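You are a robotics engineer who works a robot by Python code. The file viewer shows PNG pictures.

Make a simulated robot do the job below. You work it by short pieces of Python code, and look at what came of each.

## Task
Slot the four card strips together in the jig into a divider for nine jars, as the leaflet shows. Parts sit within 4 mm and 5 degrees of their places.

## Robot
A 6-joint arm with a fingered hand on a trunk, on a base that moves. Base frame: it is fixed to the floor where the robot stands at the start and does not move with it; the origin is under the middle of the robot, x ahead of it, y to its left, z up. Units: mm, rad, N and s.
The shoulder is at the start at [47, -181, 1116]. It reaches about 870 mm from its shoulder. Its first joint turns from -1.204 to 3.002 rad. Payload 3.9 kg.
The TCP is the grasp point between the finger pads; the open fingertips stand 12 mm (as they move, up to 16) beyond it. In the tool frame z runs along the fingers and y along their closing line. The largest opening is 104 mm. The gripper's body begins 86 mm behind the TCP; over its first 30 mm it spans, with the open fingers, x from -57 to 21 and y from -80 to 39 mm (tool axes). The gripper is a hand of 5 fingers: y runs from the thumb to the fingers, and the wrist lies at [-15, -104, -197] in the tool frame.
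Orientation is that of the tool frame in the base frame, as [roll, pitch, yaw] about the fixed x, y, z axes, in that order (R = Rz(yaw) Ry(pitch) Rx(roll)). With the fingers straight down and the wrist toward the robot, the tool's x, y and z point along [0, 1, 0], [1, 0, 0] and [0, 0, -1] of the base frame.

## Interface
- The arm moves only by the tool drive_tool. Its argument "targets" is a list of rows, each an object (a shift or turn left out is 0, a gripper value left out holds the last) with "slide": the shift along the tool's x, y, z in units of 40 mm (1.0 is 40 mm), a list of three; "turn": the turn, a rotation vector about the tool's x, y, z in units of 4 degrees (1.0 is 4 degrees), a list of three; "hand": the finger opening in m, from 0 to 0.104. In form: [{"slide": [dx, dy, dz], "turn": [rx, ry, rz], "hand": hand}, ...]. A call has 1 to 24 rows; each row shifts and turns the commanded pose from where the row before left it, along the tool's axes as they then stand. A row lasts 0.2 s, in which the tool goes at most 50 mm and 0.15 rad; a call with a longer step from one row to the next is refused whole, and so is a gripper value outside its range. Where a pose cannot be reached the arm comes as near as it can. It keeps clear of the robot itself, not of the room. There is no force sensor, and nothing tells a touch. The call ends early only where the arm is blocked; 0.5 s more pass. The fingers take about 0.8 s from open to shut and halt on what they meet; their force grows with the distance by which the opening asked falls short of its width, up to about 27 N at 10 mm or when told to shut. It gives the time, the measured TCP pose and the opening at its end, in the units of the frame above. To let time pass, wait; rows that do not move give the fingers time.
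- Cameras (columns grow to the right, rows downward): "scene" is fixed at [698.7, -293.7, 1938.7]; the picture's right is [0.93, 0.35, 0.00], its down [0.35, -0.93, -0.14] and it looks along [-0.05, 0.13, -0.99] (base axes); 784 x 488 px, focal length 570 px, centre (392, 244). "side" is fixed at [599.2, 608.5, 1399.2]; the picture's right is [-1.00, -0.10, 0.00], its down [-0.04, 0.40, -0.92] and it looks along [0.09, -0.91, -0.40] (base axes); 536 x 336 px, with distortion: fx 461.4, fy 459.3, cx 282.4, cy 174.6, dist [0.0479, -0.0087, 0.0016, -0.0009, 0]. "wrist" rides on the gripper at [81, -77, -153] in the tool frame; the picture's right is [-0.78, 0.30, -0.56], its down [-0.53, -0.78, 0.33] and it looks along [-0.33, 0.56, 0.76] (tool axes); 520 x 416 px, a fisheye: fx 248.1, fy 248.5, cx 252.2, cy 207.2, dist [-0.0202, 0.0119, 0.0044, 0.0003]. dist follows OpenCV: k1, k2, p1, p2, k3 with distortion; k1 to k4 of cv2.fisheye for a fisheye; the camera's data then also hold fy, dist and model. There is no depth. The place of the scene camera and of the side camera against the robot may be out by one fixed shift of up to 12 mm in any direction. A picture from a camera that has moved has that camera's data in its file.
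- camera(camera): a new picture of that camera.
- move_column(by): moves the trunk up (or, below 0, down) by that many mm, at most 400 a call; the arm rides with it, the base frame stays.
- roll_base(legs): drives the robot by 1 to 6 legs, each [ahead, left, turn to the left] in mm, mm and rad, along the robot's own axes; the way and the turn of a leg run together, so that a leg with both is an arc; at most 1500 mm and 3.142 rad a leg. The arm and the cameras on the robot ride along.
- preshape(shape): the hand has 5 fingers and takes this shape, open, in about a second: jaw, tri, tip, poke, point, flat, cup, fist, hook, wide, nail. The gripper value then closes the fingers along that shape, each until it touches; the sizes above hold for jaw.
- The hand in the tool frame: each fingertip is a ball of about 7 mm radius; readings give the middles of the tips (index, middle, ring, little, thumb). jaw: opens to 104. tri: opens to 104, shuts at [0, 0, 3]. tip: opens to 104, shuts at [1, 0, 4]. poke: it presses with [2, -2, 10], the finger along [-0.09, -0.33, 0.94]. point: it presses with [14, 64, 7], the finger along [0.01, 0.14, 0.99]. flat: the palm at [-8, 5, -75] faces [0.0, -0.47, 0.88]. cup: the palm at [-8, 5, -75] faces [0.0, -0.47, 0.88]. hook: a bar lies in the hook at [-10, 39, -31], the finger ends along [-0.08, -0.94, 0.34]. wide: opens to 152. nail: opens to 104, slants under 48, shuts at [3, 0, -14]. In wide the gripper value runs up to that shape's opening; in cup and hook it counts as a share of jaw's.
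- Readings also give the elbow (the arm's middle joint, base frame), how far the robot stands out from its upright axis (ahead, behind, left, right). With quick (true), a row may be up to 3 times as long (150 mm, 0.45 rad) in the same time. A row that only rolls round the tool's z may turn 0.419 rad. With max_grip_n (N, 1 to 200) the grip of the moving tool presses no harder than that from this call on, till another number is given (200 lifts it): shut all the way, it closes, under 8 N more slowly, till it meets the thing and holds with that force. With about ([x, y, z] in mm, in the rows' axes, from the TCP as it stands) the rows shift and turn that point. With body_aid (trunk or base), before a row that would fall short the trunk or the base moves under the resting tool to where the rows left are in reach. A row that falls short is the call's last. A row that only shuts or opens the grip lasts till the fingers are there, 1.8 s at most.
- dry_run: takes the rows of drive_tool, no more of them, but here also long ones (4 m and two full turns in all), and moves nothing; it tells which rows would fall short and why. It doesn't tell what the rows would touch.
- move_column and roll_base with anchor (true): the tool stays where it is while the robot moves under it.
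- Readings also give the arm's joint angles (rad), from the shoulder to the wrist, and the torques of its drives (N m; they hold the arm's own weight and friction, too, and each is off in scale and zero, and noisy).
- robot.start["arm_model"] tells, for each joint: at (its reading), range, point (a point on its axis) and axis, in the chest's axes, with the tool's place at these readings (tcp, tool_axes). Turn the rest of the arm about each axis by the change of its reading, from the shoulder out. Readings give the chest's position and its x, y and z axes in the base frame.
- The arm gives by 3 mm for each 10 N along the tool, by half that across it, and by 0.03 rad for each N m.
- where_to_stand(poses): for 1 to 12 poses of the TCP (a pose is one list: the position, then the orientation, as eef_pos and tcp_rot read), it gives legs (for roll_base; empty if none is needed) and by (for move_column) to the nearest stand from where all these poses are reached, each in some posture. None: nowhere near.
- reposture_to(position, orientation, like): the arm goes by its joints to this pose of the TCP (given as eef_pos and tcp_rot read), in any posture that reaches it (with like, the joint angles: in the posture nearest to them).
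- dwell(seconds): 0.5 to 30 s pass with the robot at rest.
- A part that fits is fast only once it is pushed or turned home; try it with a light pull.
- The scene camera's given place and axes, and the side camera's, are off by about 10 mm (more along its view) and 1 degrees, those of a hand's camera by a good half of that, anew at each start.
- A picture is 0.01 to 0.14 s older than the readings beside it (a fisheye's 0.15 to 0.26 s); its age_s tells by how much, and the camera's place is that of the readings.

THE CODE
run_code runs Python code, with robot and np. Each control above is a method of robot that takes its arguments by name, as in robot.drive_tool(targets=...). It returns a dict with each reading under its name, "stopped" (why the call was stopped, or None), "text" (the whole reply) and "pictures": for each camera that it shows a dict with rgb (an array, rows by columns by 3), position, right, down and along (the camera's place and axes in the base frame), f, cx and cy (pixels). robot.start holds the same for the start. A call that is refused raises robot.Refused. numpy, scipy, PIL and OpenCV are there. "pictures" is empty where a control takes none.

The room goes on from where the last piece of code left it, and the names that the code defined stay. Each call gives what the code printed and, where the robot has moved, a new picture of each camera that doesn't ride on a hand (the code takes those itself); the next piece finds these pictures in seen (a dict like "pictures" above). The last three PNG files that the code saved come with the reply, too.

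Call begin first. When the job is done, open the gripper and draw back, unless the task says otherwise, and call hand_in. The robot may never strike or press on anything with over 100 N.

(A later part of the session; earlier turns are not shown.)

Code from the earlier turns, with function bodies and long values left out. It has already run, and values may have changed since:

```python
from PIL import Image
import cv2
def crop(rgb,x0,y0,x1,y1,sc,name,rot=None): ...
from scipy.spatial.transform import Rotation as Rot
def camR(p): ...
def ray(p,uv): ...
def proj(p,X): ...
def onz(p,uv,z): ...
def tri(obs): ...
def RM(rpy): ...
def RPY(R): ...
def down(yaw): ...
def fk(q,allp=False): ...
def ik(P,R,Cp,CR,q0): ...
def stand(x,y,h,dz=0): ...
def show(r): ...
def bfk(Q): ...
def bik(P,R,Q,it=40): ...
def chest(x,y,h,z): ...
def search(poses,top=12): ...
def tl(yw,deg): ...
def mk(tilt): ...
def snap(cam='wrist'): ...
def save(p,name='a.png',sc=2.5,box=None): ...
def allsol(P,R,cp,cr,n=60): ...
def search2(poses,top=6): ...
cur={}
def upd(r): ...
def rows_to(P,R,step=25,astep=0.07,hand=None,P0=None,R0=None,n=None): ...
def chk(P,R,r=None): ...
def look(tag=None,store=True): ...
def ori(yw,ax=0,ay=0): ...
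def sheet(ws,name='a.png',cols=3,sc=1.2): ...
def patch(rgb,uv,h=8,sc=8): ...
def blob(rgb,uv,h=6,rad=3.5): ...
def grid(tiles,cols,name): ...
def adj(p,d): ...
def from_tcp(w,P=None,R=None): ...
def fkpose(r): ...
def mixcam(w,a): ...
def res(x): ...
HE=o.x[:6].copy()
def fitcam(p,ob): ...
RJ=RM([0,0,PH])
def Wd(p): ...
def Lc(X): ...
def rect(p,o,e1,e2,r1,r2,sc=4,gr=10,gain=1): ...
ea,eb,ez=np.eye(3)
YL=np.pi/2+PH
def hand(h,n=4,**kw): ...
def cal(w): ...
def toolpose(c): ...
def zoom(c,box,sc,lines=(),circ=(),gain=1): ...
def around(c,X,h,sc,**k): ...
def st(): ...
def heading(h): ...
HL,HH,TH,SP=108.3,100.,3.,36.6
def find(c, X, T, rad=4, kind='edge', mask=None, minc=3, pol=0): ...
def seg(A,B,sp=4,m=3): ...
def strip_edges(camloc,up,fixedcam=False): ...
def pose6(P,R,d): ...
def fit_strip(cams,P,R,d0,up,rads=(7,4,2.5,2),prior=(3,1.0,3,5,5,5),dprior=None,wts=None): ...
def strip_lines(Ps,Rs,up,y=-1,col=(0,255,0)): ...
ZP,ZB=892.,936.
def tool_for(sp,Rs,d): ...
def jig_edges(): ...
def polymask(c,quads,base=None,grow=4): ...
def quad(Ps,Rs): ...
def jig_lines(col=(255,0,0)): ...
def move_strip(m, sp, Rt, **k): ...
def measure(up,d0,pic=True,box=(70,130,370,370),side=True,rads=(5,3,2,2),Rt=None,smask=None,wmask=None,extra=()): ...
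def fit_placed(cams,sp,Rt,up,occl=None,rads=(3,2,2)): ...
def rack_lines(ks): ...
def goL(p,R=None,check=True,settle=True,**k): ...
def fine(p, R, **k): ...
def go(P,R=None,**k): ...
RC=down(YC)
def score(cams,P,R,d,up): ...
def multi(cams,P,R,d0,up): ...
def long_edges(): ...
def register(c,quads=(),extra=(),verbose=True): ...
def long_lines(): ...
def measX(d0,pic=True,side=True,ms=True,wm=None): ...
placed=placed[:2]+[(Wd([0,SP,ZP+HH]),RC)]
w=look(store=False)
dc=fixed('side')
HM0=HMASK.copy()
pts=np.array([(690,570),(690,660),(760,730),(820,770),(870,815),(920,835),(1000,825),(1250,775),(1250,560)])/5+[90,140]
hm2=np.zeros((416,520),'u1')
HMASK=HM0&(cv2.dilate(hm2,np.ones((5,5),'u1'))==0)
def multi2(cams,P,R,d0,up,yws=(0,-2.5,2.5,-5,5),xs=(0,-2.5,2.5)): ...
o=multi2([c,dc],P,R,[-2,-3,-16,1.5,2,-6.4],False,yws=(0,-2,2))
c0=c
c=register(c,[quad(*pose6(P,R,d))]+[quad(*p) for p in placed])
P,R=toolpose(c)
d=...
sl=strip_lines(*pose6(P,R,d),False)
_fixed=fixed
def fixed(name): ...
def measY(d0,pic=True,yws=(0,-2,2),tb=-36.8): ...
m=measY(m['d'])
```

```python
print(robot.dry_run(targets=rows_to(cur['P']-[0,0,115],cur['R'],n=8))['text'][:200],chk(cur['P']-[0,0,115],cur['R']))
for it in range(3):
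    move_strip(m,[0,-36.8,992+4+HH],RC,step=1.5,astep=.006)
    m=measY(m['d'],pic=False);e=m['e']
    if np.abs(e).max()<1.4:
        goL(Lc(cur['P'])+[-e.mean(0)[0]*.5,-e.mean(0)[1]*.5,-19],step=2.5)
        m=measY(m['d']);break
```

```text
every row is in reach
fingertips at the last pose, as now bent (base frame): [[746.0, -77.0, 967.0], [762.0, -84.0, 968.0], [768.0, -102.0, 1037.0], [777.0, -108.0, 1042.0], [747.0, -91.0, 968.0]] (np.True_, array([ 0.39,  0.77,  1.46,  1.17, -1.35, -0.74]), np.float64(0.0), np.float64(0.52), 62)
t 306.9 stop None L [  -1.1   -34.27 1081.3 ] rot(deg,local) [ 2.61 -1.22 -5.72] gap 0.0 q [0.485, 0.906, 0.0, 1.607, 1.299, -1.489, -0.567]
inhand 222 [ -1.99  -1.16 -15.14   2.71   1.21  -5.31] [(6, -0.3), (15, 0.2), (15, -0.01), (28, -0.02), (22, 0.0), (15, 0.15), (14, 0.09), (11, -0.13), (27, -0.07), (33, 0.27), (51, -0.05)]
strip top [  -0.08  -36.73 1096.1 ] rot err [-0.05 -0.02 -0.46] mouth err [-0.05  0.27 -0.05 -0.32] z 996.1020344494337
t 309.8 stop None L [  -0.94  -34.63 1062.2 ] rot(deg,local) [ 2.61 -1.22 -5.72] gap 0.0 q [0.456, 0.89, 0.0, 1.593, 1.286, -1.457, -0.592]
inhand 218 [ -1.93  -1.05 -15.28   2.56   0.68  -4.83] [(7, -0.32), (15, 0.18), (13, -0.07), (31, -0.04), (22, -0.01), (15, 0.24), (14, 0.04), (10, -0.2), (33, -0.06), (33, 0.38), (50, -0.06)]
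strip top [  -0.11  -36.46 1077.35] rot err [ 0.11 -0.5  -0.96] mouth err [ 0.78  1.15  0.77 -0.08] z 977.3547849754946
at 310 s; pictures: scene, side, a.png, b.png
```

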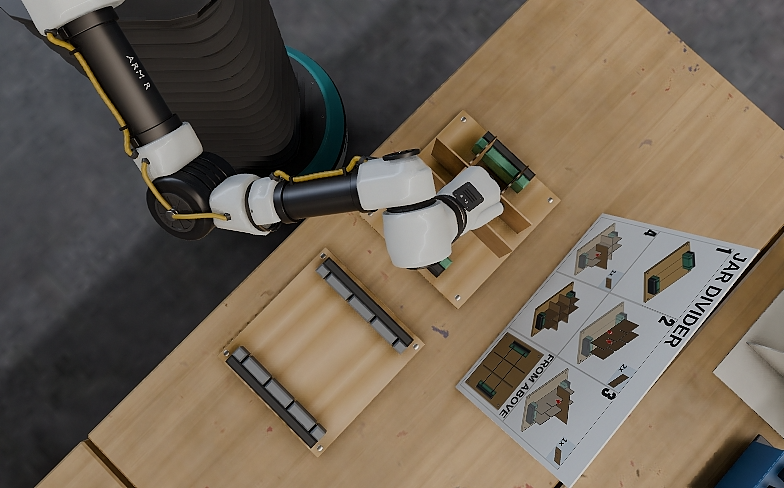

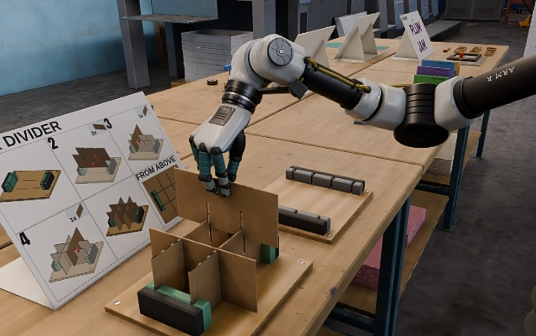

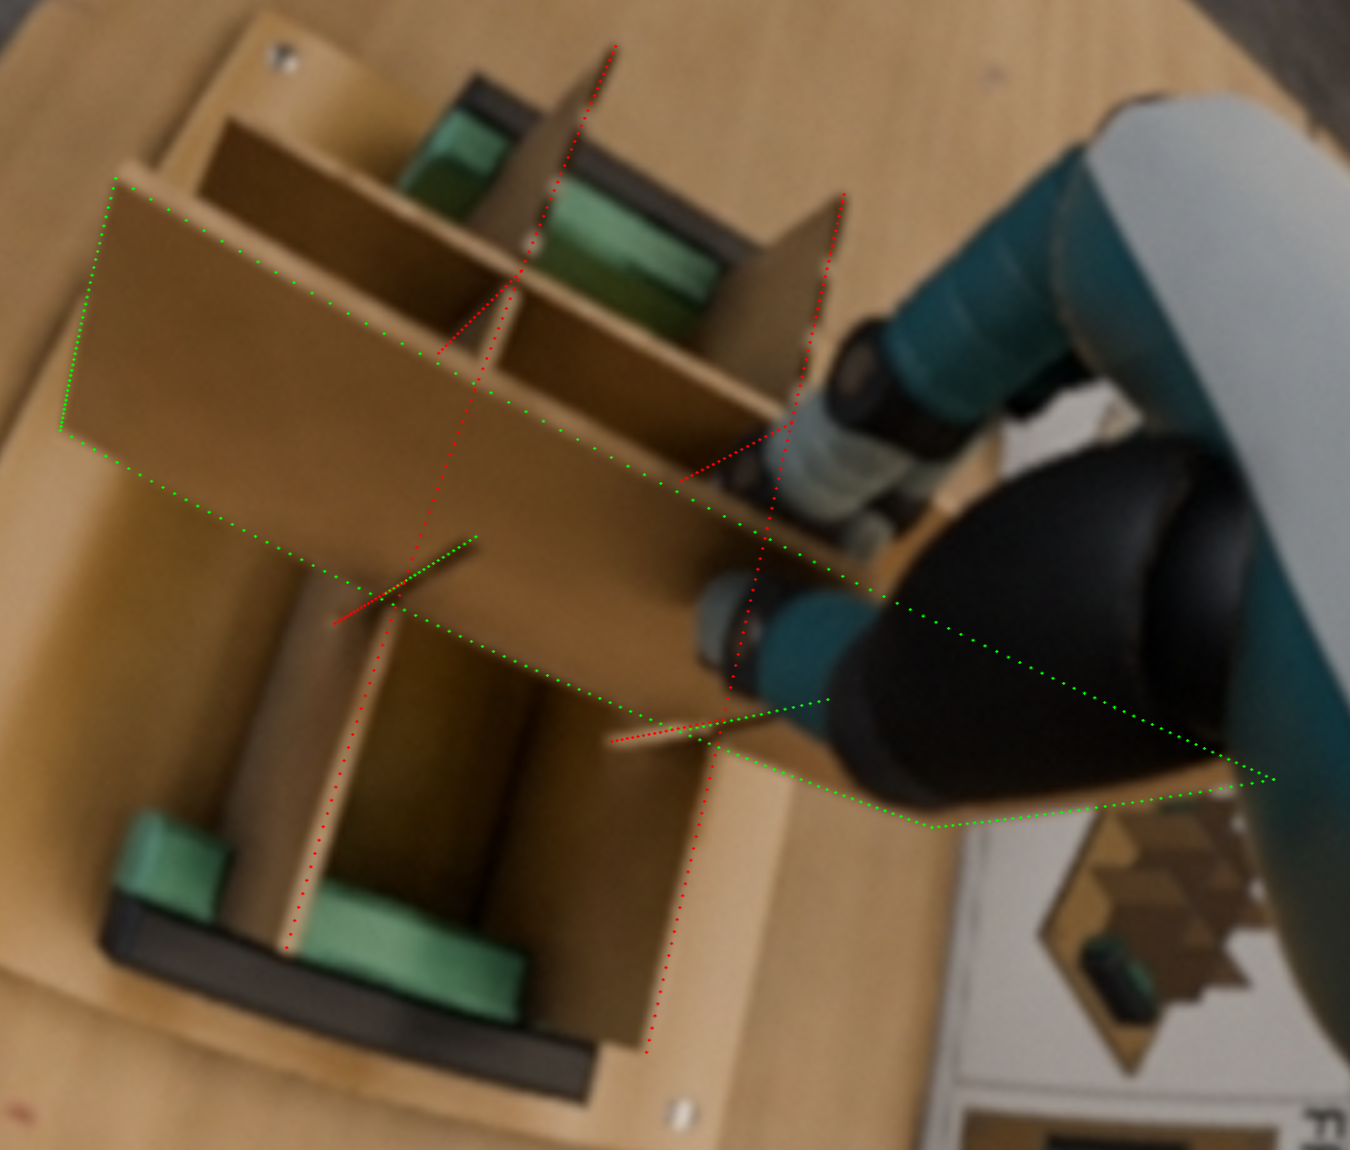

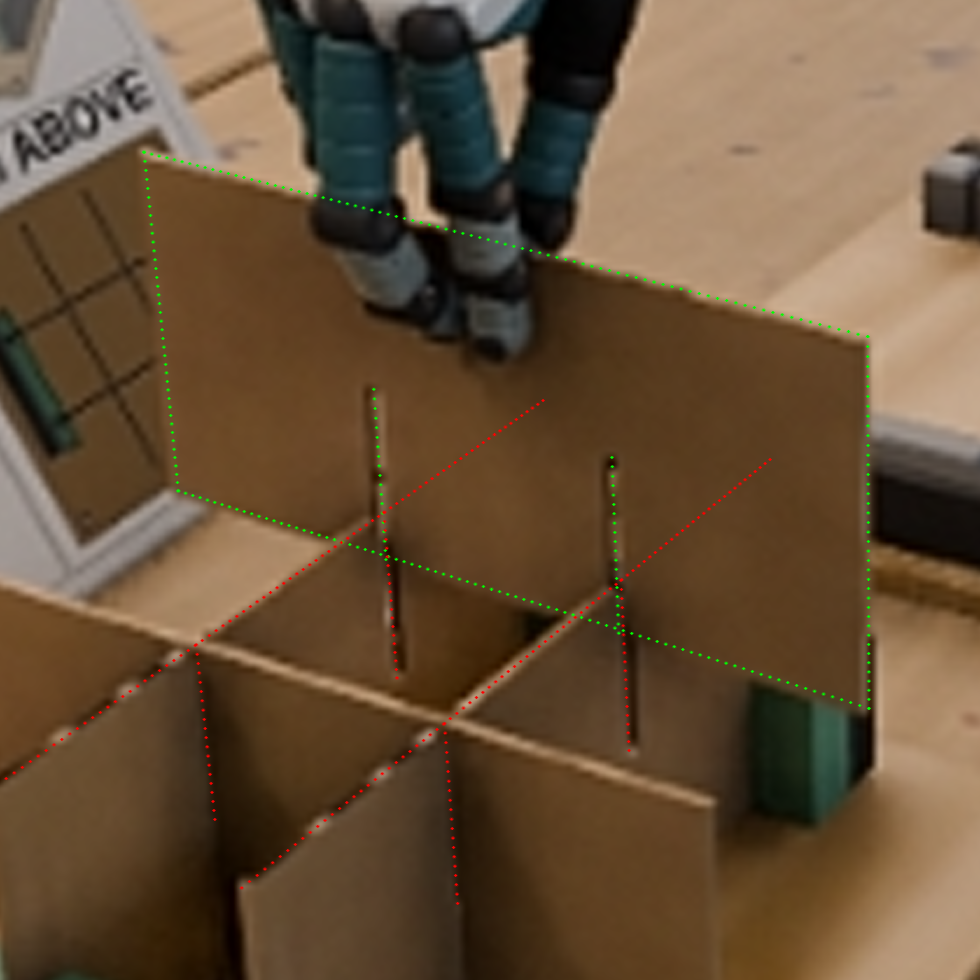

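```python
move_strip(m,[0,-36.8,948+HH],RC,step=3,astep=.005)
m=measY(m['d'],pic=False,yws=(0,))
if np.abs(m['e']).max()<1.5:
    move_strip(m,[0,-36.8,928+HH],RC,step=2,astep=.005)
m=measY(m['d'],yws=(0,))
```

```text
t 313.2 stop None L [  -0.01  -35.76 1032.2 ] rot(deg,local) [ 2.69 -0.97 -4.81] gap 0.0 q [0.429, 0.857, 0.0, 1.546, 1.272, -1.428, -0.661]
inhand 193 [ -1.49  -0.89 -15.21   2.83   0.43  -4.42] [(2, -0.44), (11, 0.16), (13, -0.24), (32, 0.02), (23, 0.01), (7, 0.02), (3, -0.01), (15, 0.19), (28, -0.27), (33, 0.71), (50, -0.2)]
strip top [   0.66  -36.71 1047.55] rot err [-0.02 -0.59 -0.3 ] mouth err [ 1.69  0.25  1.68 -0.13] z 947.5509774183265
inhand 182 [ -0.65   1.3  -16.51   3.85   0.31  -5.72] [(13, 0.13), (10, -0.1), (31, 0.03), (23, -0.01), (7, -1.0), (3, -0.63), (15, -0.4), (29, -0.05), (33, 0.15), (50, 0.11)]
strip top [   0.06  -34.55 1049.05] rot err [-1.1  -0.74  1.  ] mouth err [ 1.37 -0.31  1.35  0.98] z 949.076664508071
at 314 s; pictures: scene, side, a.png, b.png
```

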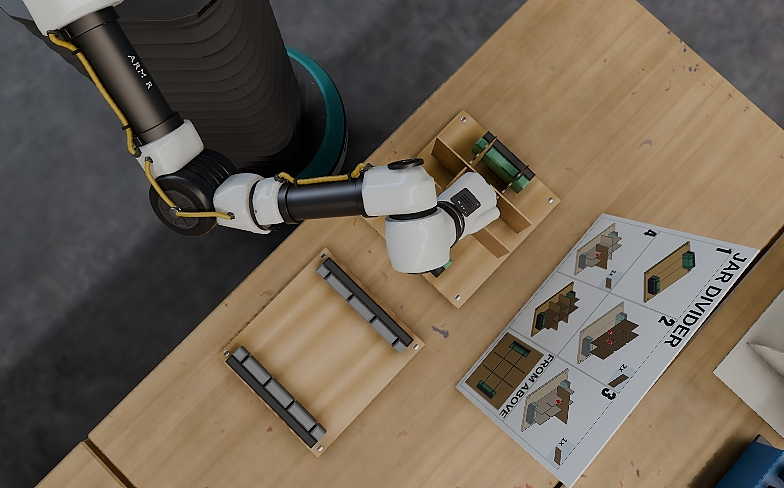

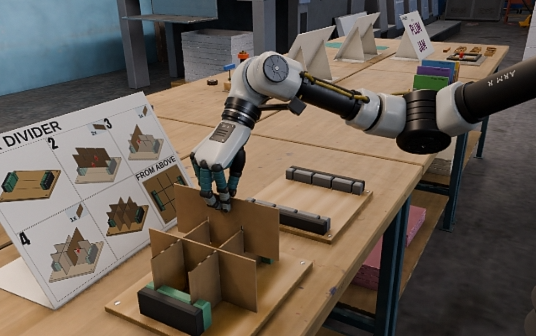

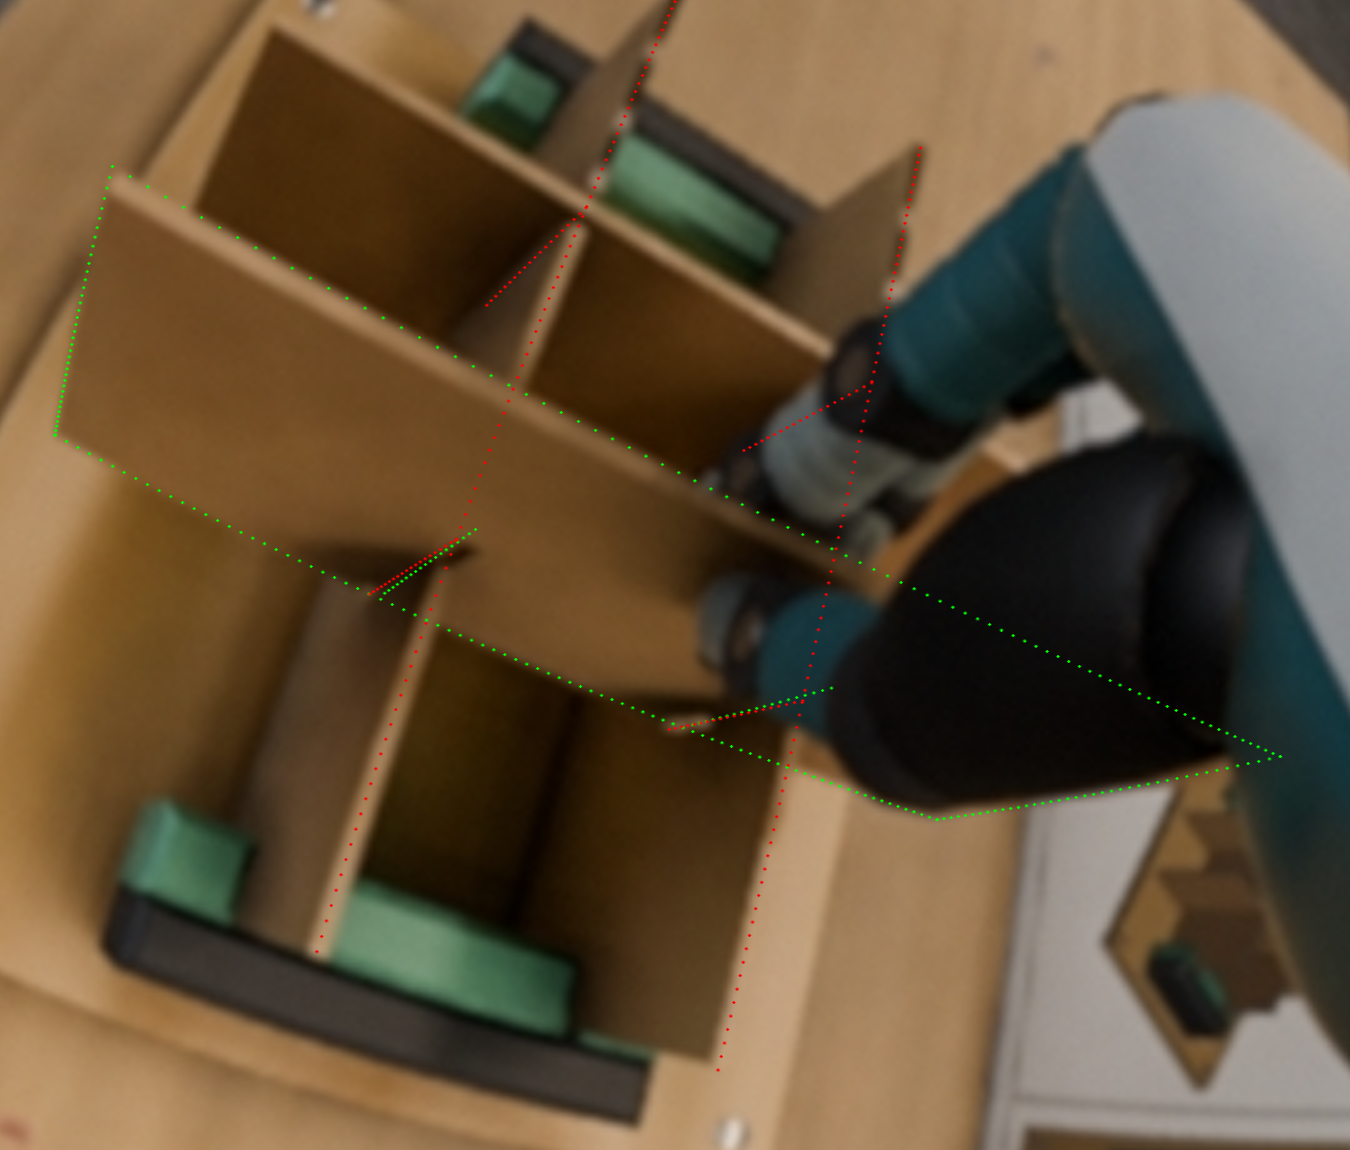

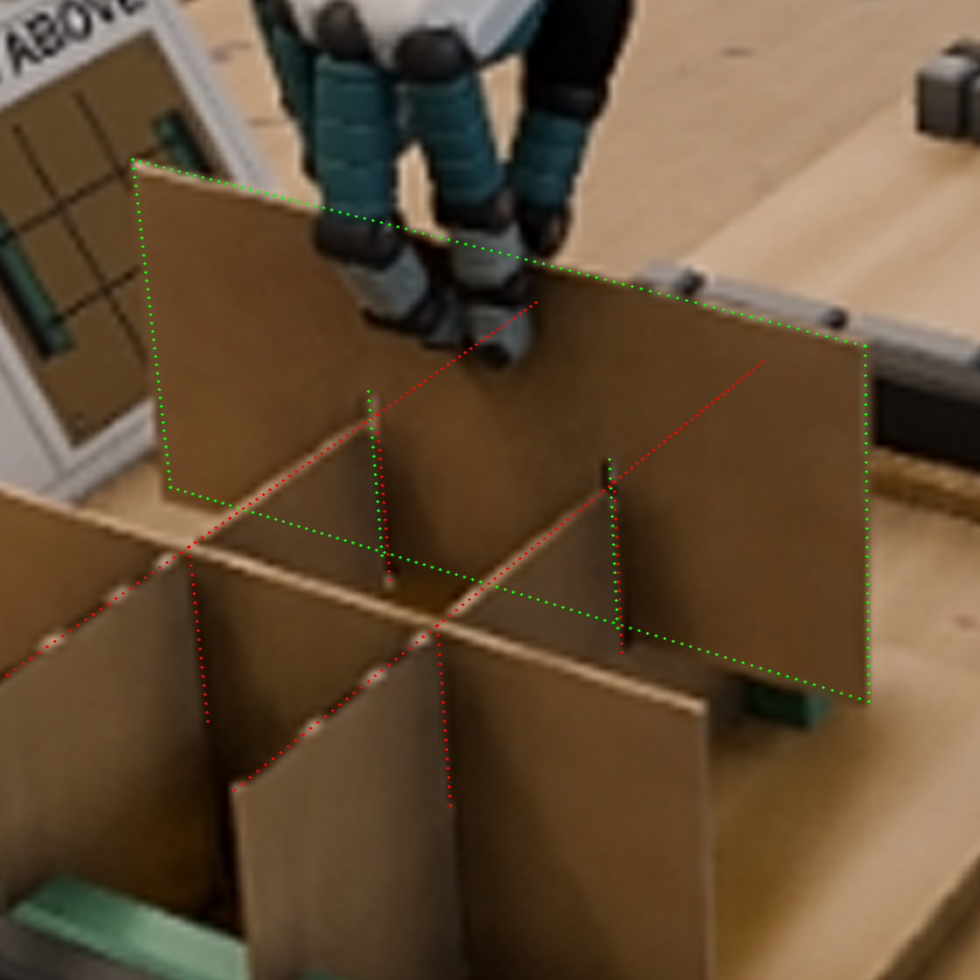

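```python
_se=strip_edges
def strip_edges(camloc,up,fixedcam=False):
    E=_se(camloc,up,fixedcam)
    E[-1]=(*seg([10 if not fixedcam else -HL,0,0],[HL,0,0],sp=3),'bright')
    if not fixedcam: E[-1]=(*seg([10,0,0],[80,0,0],sp=3),'bright')
    return E
m=measY([-1.9,-1.1,-15.3,2.6,0.7,-5.0],yws=(0,-1,1))
```

```text
inhand 191 [ -1.96  -1.55 -16.53   2.17   0.92  -5.88] [(12, 0.13), (10, 0.04), (31, 0.02), (21, -0.03), (7, -0.56), (2, -0.01), (15, -0.77), (28, -0.23), (33, -0.05), (64, 0.36)]
strip top [   1.12  -37.51 1048.98] rot err [ 0.6  -0.19  1.18] mouth err [ 1.44 -0.41  1.43  1.1 ] z 948.9828628837658
at 315 s; pictures: scene, side, a.png, b.png
```

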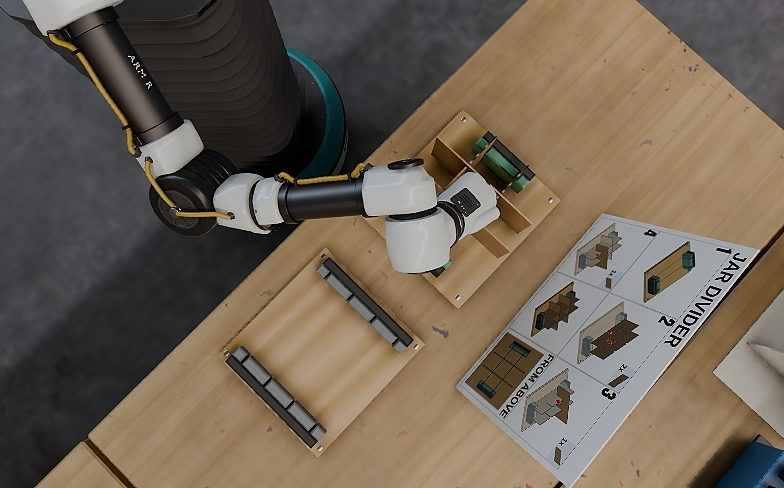

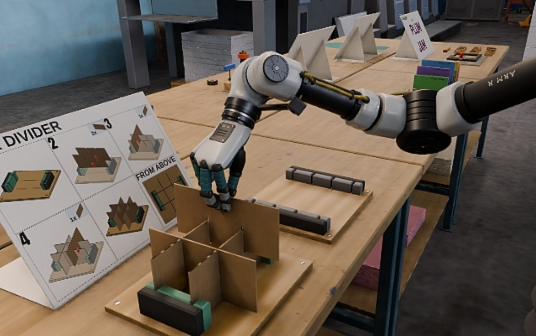

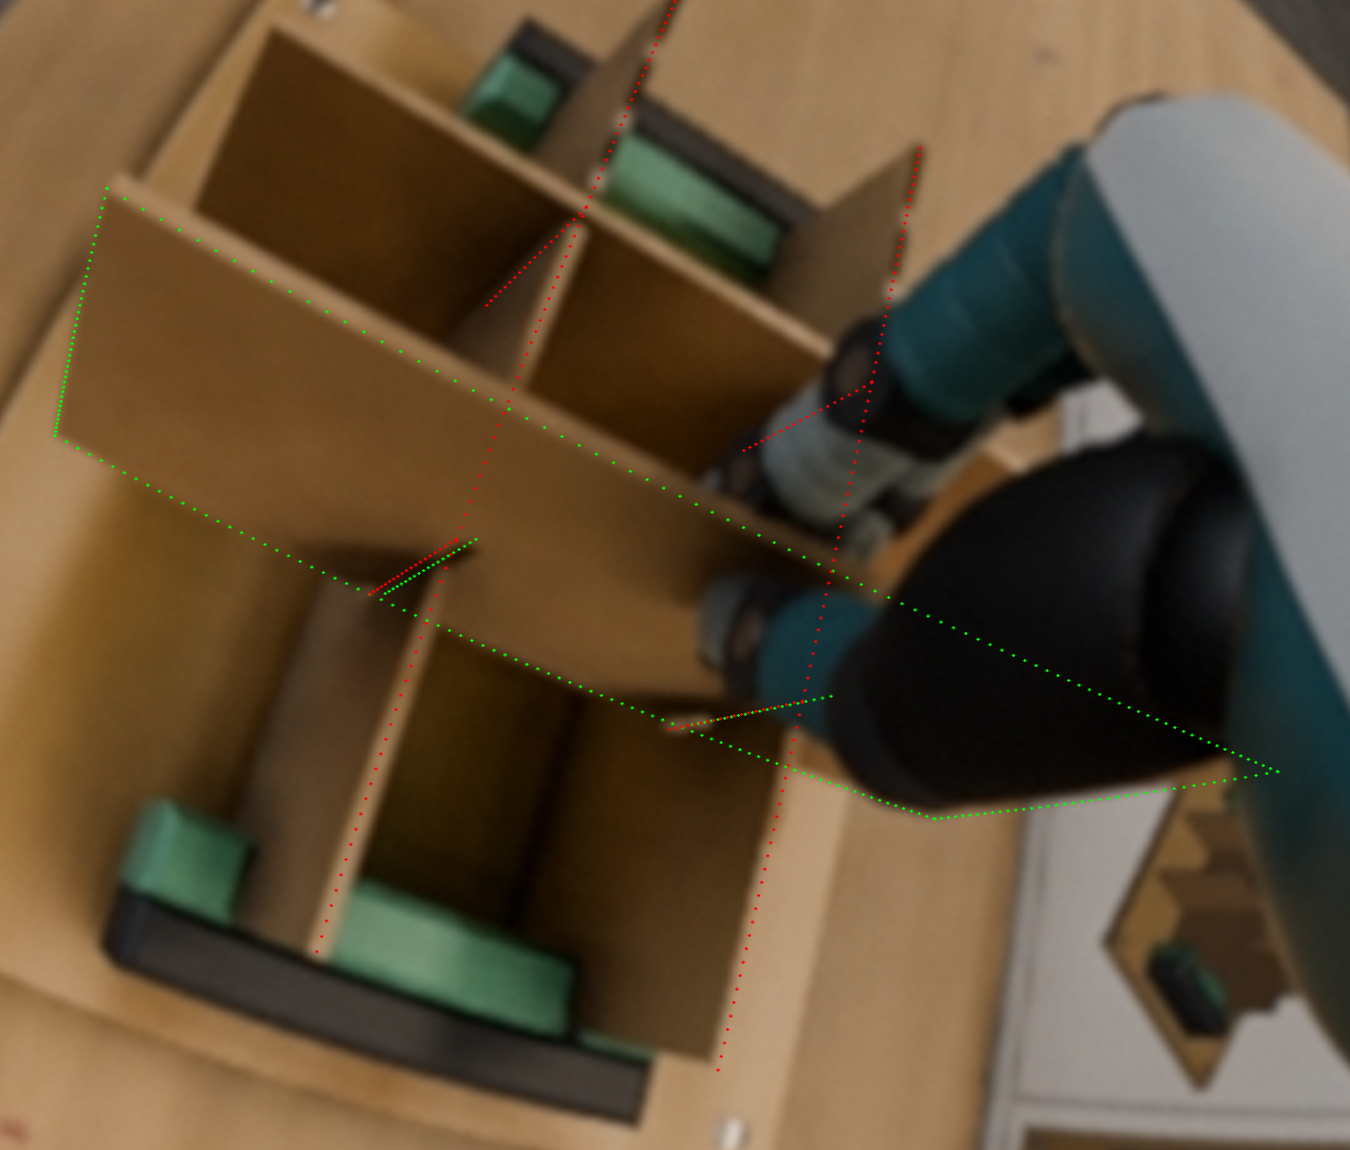

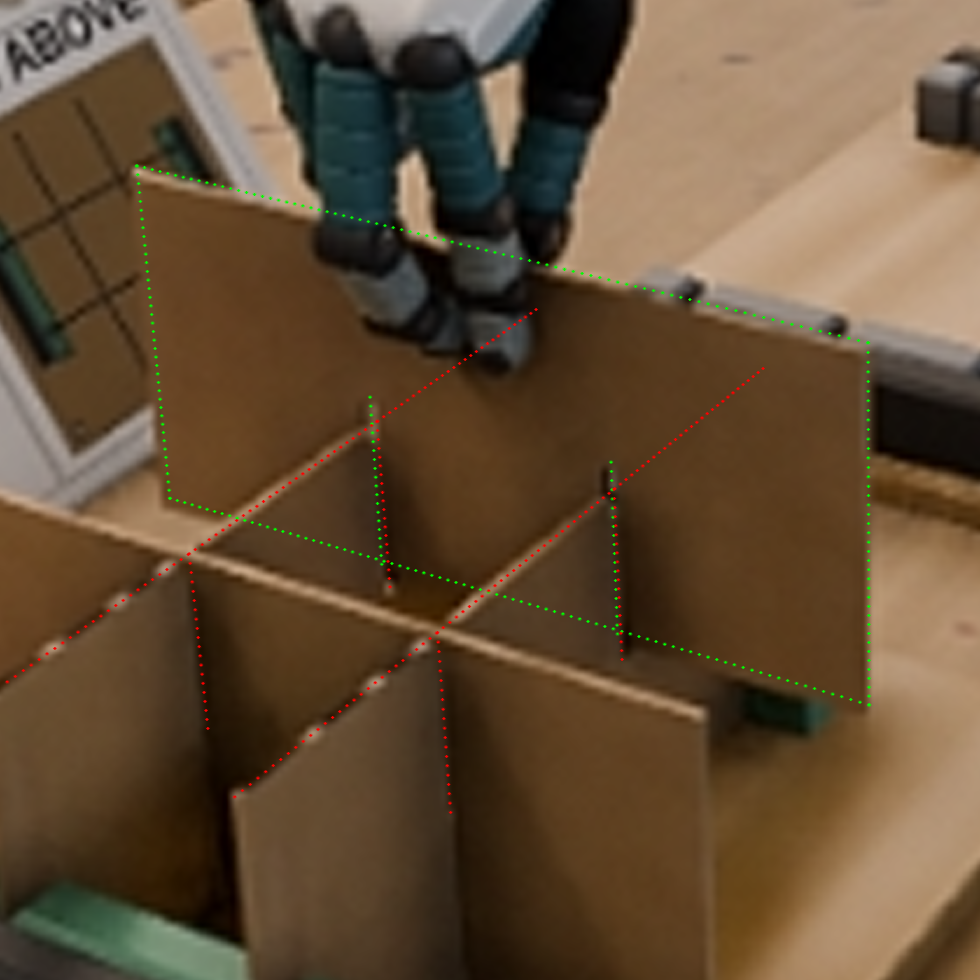

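```python
Rn=Rot.from_rotvec([0,0,np.radians(-0.7)]).as_matrix()@cur['R']
goL(Lc(cur['P'])+[-1.0,0.2,-1],Rn,step=.6)
goL(Lc(cur['P'])+[0,0,-19],step=1.6)
m=measY(m['d'],yws=(0,-1,1))
```

```text
t 315.9 stop None L [  -1.26  -36.41 1032.9 ] rot(deg,local) [ 2.68 -1.1  -5.27] gap 0.0 q [0.419, 0.862, 0.0, 1.557, 1.272, -1.419, -0.648]
t 319.1 stop None L [  -0.54  -34.79 1013.1 ] rot(deg,local) [ 2.68 -1.1  -5.27] gap 0.0 q [0.4, 0.841, 0.0, 1.532, 1.258, -1.393, -0.681]
inhand 210 [ -1.47  -1.14 -16.45   3.04   0.7   -4.78] [(9, 0.03), (13, -0.17), (30, -0.05), (22, 0.05), (16, 0.31), (15, 0.82), (13, -0.32), (32, -0.31), (33, -0.13), (70, -0.4)]
strip top [  -0.44  -37.53 1029.2 ] rot err [-0.24 -0.34 -0.42] mouth err [ 0.16 -0.88  0.16 -1.42] z 929.199093724168
at 320 s; pictures: scene, side, a.png, b.png
```

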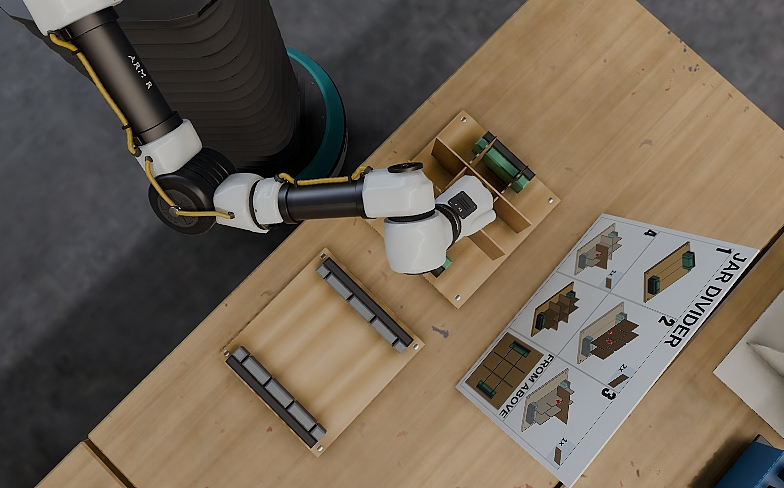

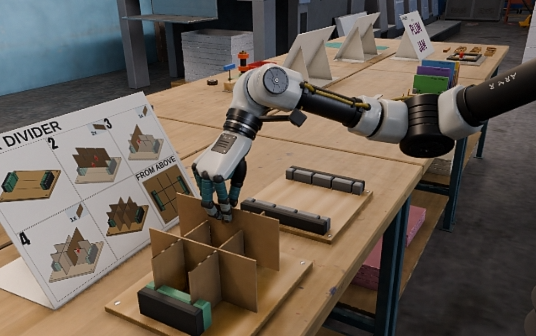

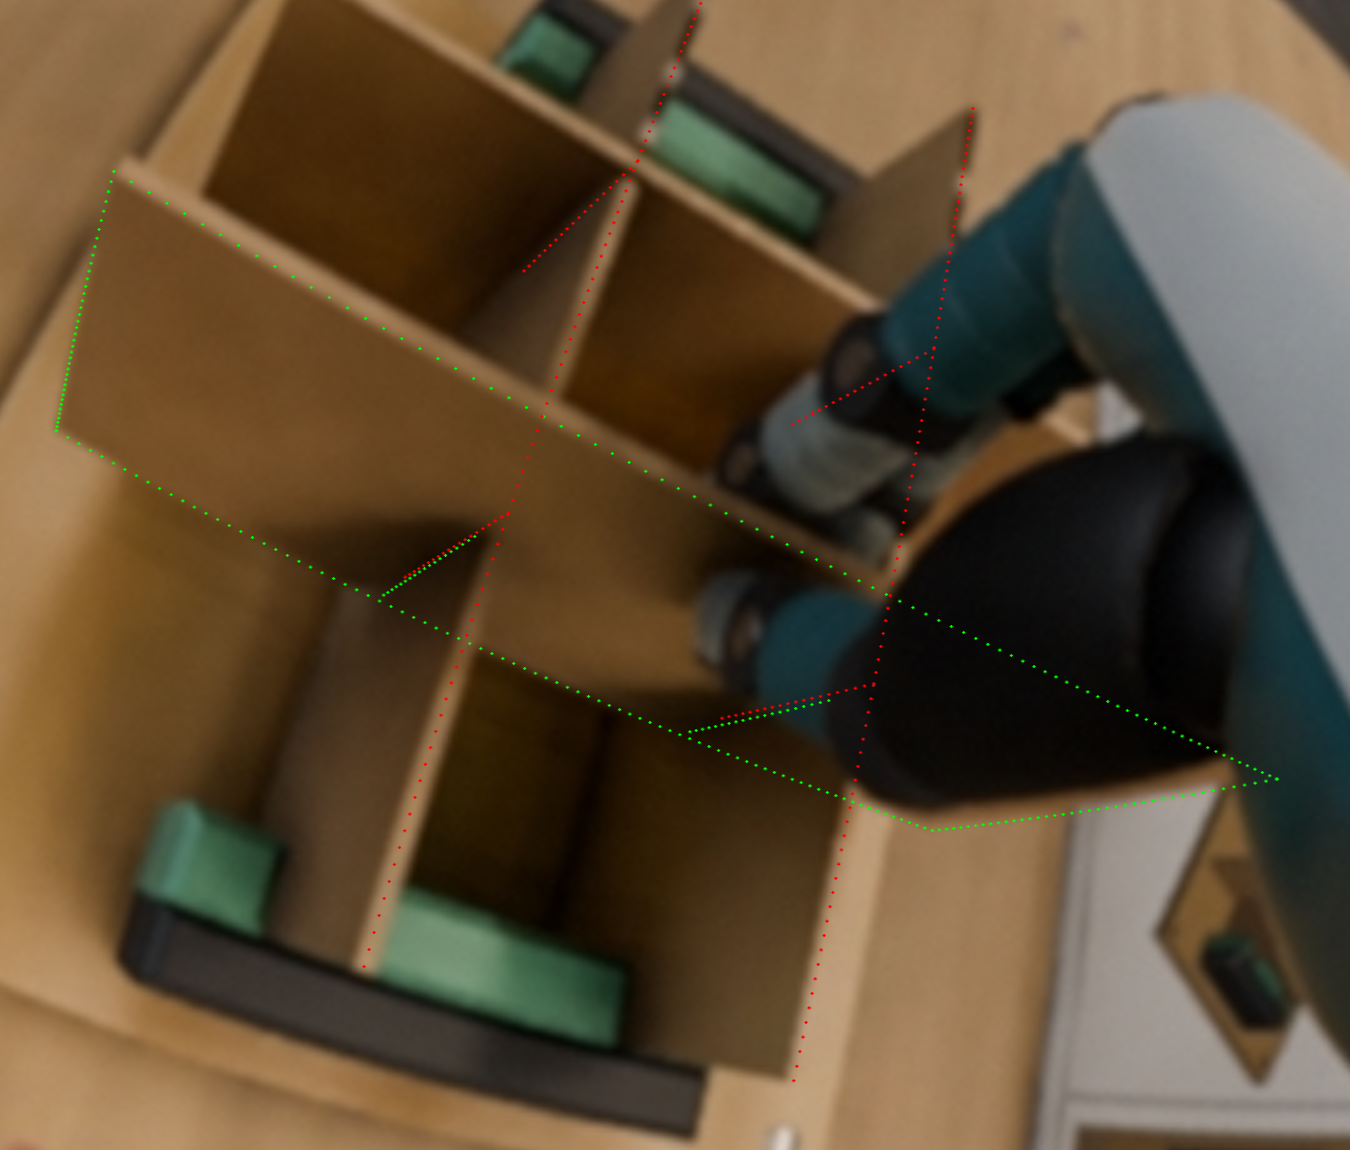

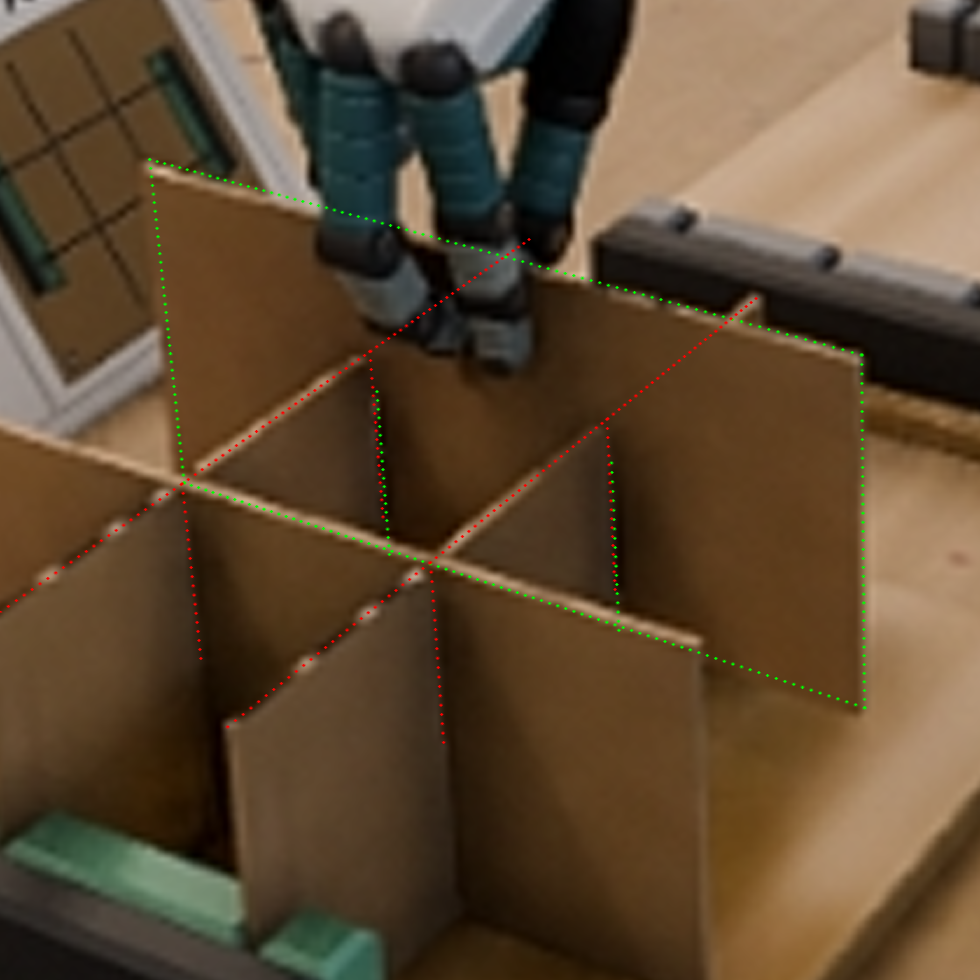

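```python
goL(Lc(cur['P'])+[0,0.3,-24],step=3)
m=measY(m['d'],pic=False,yws=(0,))
if abs(m['d'][2]+15.8)<3:
    goL(Lc(cur['P'])+[0,0,975.5-Lc(m['P'])[2]],step=2)
m=measY(m['d'],yws=(0,))
```

```text
t 322.2 stop None L [ -0.35 -36.23 988.4 ] rot(deg,local) [ 2.74 -0.99 -5.56] gap 0.0 q [0.382, 0.81, 0.0, 1.492, 1.234, -1.36, -0.719]
inhand 195 [ -1.86  -0.34 -16.24   3.12   1.76  -4.31] [(8, 0.03), (11, 0.04), (33, 0.01), (22, -0.03), (5, 0.32), (1, -1.1), (12, -0.41), (33, -0.06), (33, -0.11), (64, -0.01)]
strip top [   1.14  -36.44 1004.43] rot err [-0.25  0.81 -1.27] mouth err [-0.26  0.75 -0.28 -0.88] z 904.4449730425264
t 324.9 stop None L [ -0.12 -36.02 976.5 ] rot(deg,local) [ 2.79 -1.05 -5.55] gap 0.0 q [0.375, 0.794, 0.0, 1.471, 1.223, -1.342, -0.742]
inhand 186 [ -1.86  -0.3  -16.25   3.02   0.83  -3.94] [(6, -0.38), (8, 0.03), (33, -0.02), (22, -0.02), (4, 0.52), (2, 0.73), (11, -0.4), (32, -0.13), (33, -0.39), (62, -0.01)]
strip top [  0.3  -36.24 992.42] rot err [-0.06 -0.2  -1.65] mouth err [ 0.67  1.5   0.64 -0.61] z 892.4200440394773
at 325 s; pictures: scene, side, a.png, b.png
```

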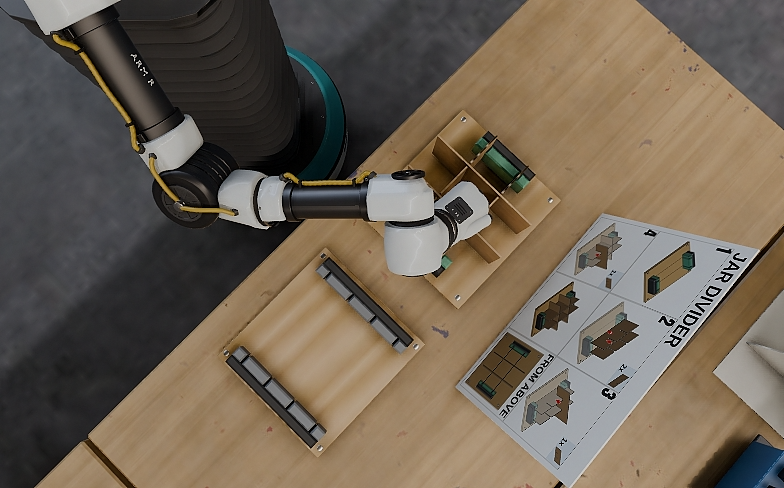

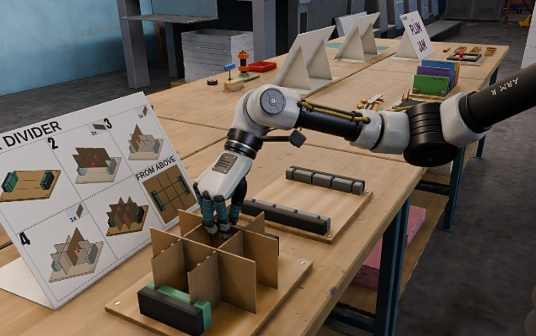

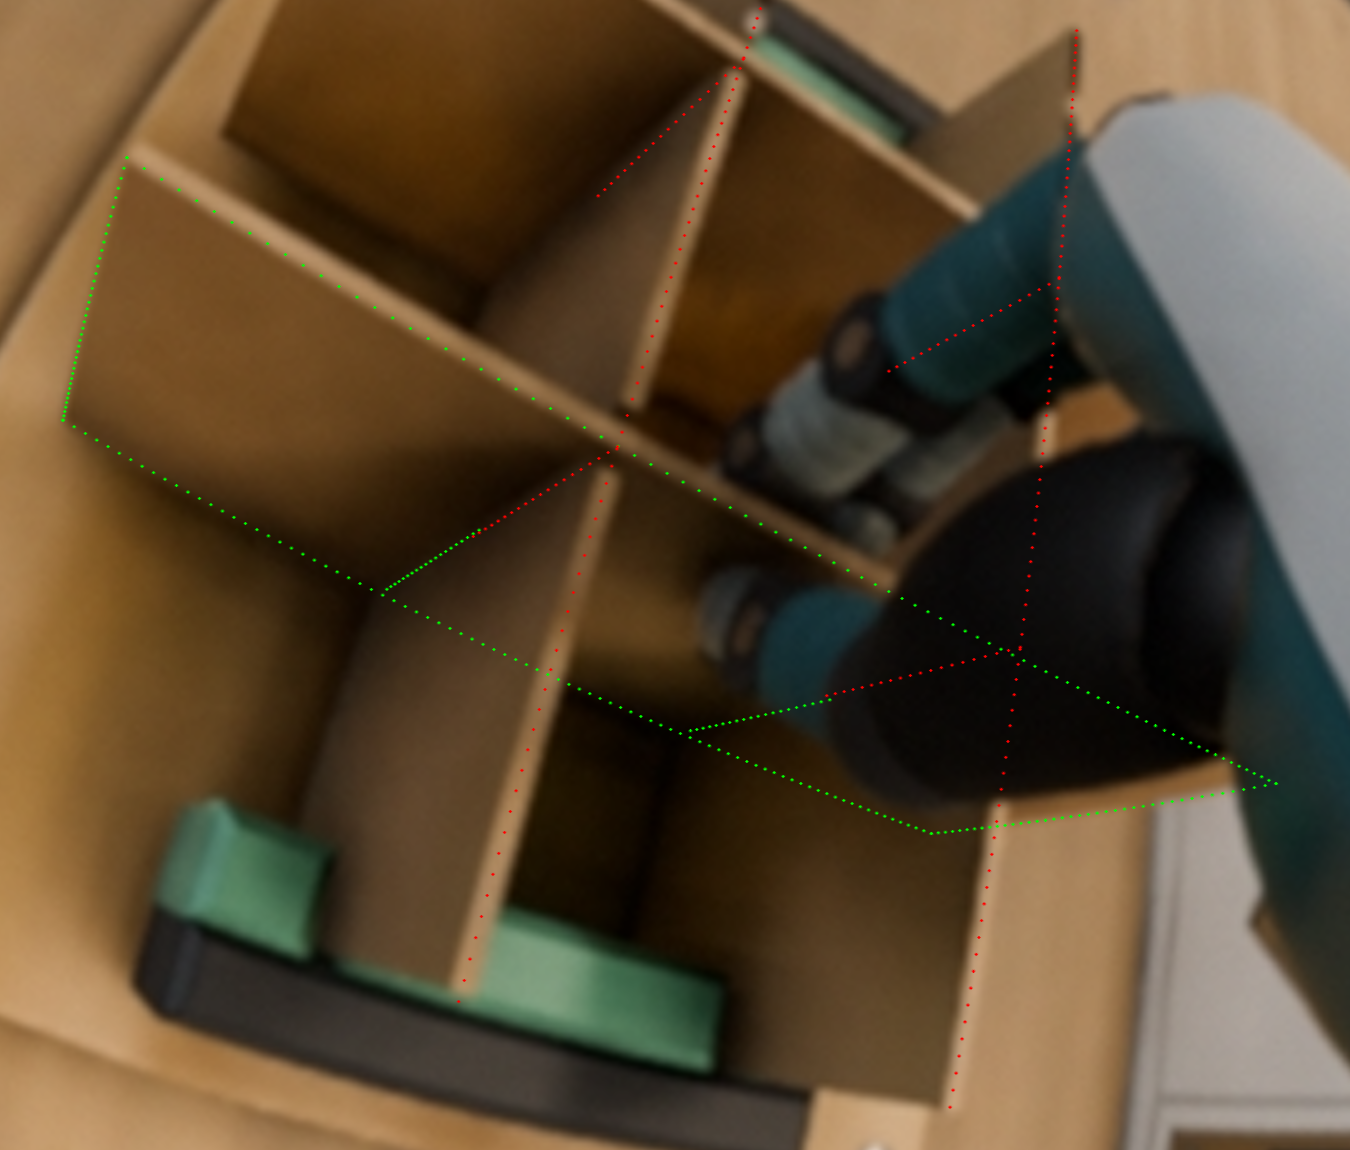

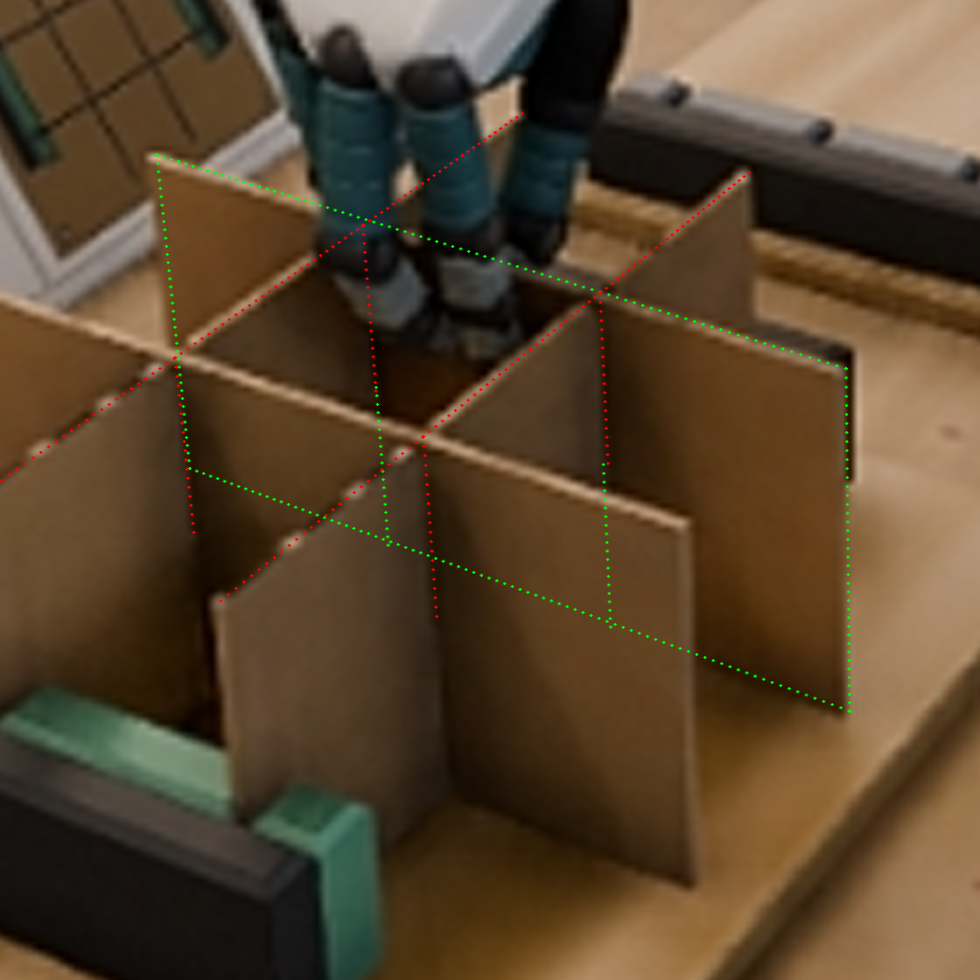

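```python
Rn=Rot.from_rotvec([0,0,np.radians(1.6)]).as_matrix()@cur['R']
goL(Lc(cur['P'])+[0,-0.2,-1.3],Rn,step=1,astep=.007)
m=measY(m['d'],pic=False,yws=(0,))
r=hand(0.010,3);r=hand(0.024,3);print(r['finger_gap'])
goL(Lc(cur['P'])+[0,0,40],step=8)
placed=placed[:3]+[(Wd([0,-SP,ZP+HH]),RC)]
V=[]
for p,R in (([60,-10,1080],down(YL+1.1)),([50,-70,1085],down(YL+.4))):
    goL(p,R,step=15);w=look();V.append(register(cal(w),[quad(*q) for q in placed]))
grid([rect(c,[0,0,992],ea,eb,(-120,120),(-120,120),3.8) for c in V],2,'a.png')
```

```text
t 327.1 stop None L [ -0.26 -36.19 976.4 ] rot(deg,local) [ 3.1  -0.97 -3.95] gap 0.0 q [0.387, 0.794, 0.0, 1.454, 1.241, -1.36, -0.78]
inhand 193 [ -1.96  -0.02 -16.36   3.1    0.78  -2.43] [(4, -0.37), (9, 0.07), (14, -0.1), (33, 0.01), (22, 0.06), (6, -0.12), (3, -0.22), (11, -0.32), (33, 0.09), (33, -0.47), (63, 0.09)]
strip top [  0.47 -36.29 992.19] rot err [ 0.06 -0.19 -1.46] mouth err [ 0.81  1.55  0.79 -0.32] z 892.1886909811988
23.3
t 332.4 stop None L [  -0.32  -34.8  1014.9 ] rot(deg,local) [ 2.92 -0.96 -3.95] gap 23.3 q [0.415, 0.84, 0.0, 1.515, 1.271, -1.408, -0.709]
t 334.8 stop None L [  60.84  -11.69 1079.4 ] rot(deg,local) [ -0.1   -0.03 -27.01] gap 23.2 q [0.709, 0.681, 0.0, 1.377, 0.855, -1.527, -0.384]
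reg [ 0.37 -0.25  0.43  0.87  0.37 -0.12] [(4, 0.13), (19, 0.33), (21, -0.32), (3, -0.11), (18, -0.5), (18, 0.39)] 4
t 338.5 stop None L [  50.32  -68.5  1085.5 ] rot(deg,local) [ 0.01 -0.03 22.94] gap 23.2 q [0.456, 0.771, 0.0, 1.689, 0.525, -1.524, 0.415]
reg [ 0.58 -0.6  -0.56  0.99 -0.64 -0.2 ] [(3, 0.17), (18, 0.5), (20, -0.37), (3, -0.37), (19, -0.51), (19, 0.47)] 3
at 339 s; pictures: scene, side, a.png
```

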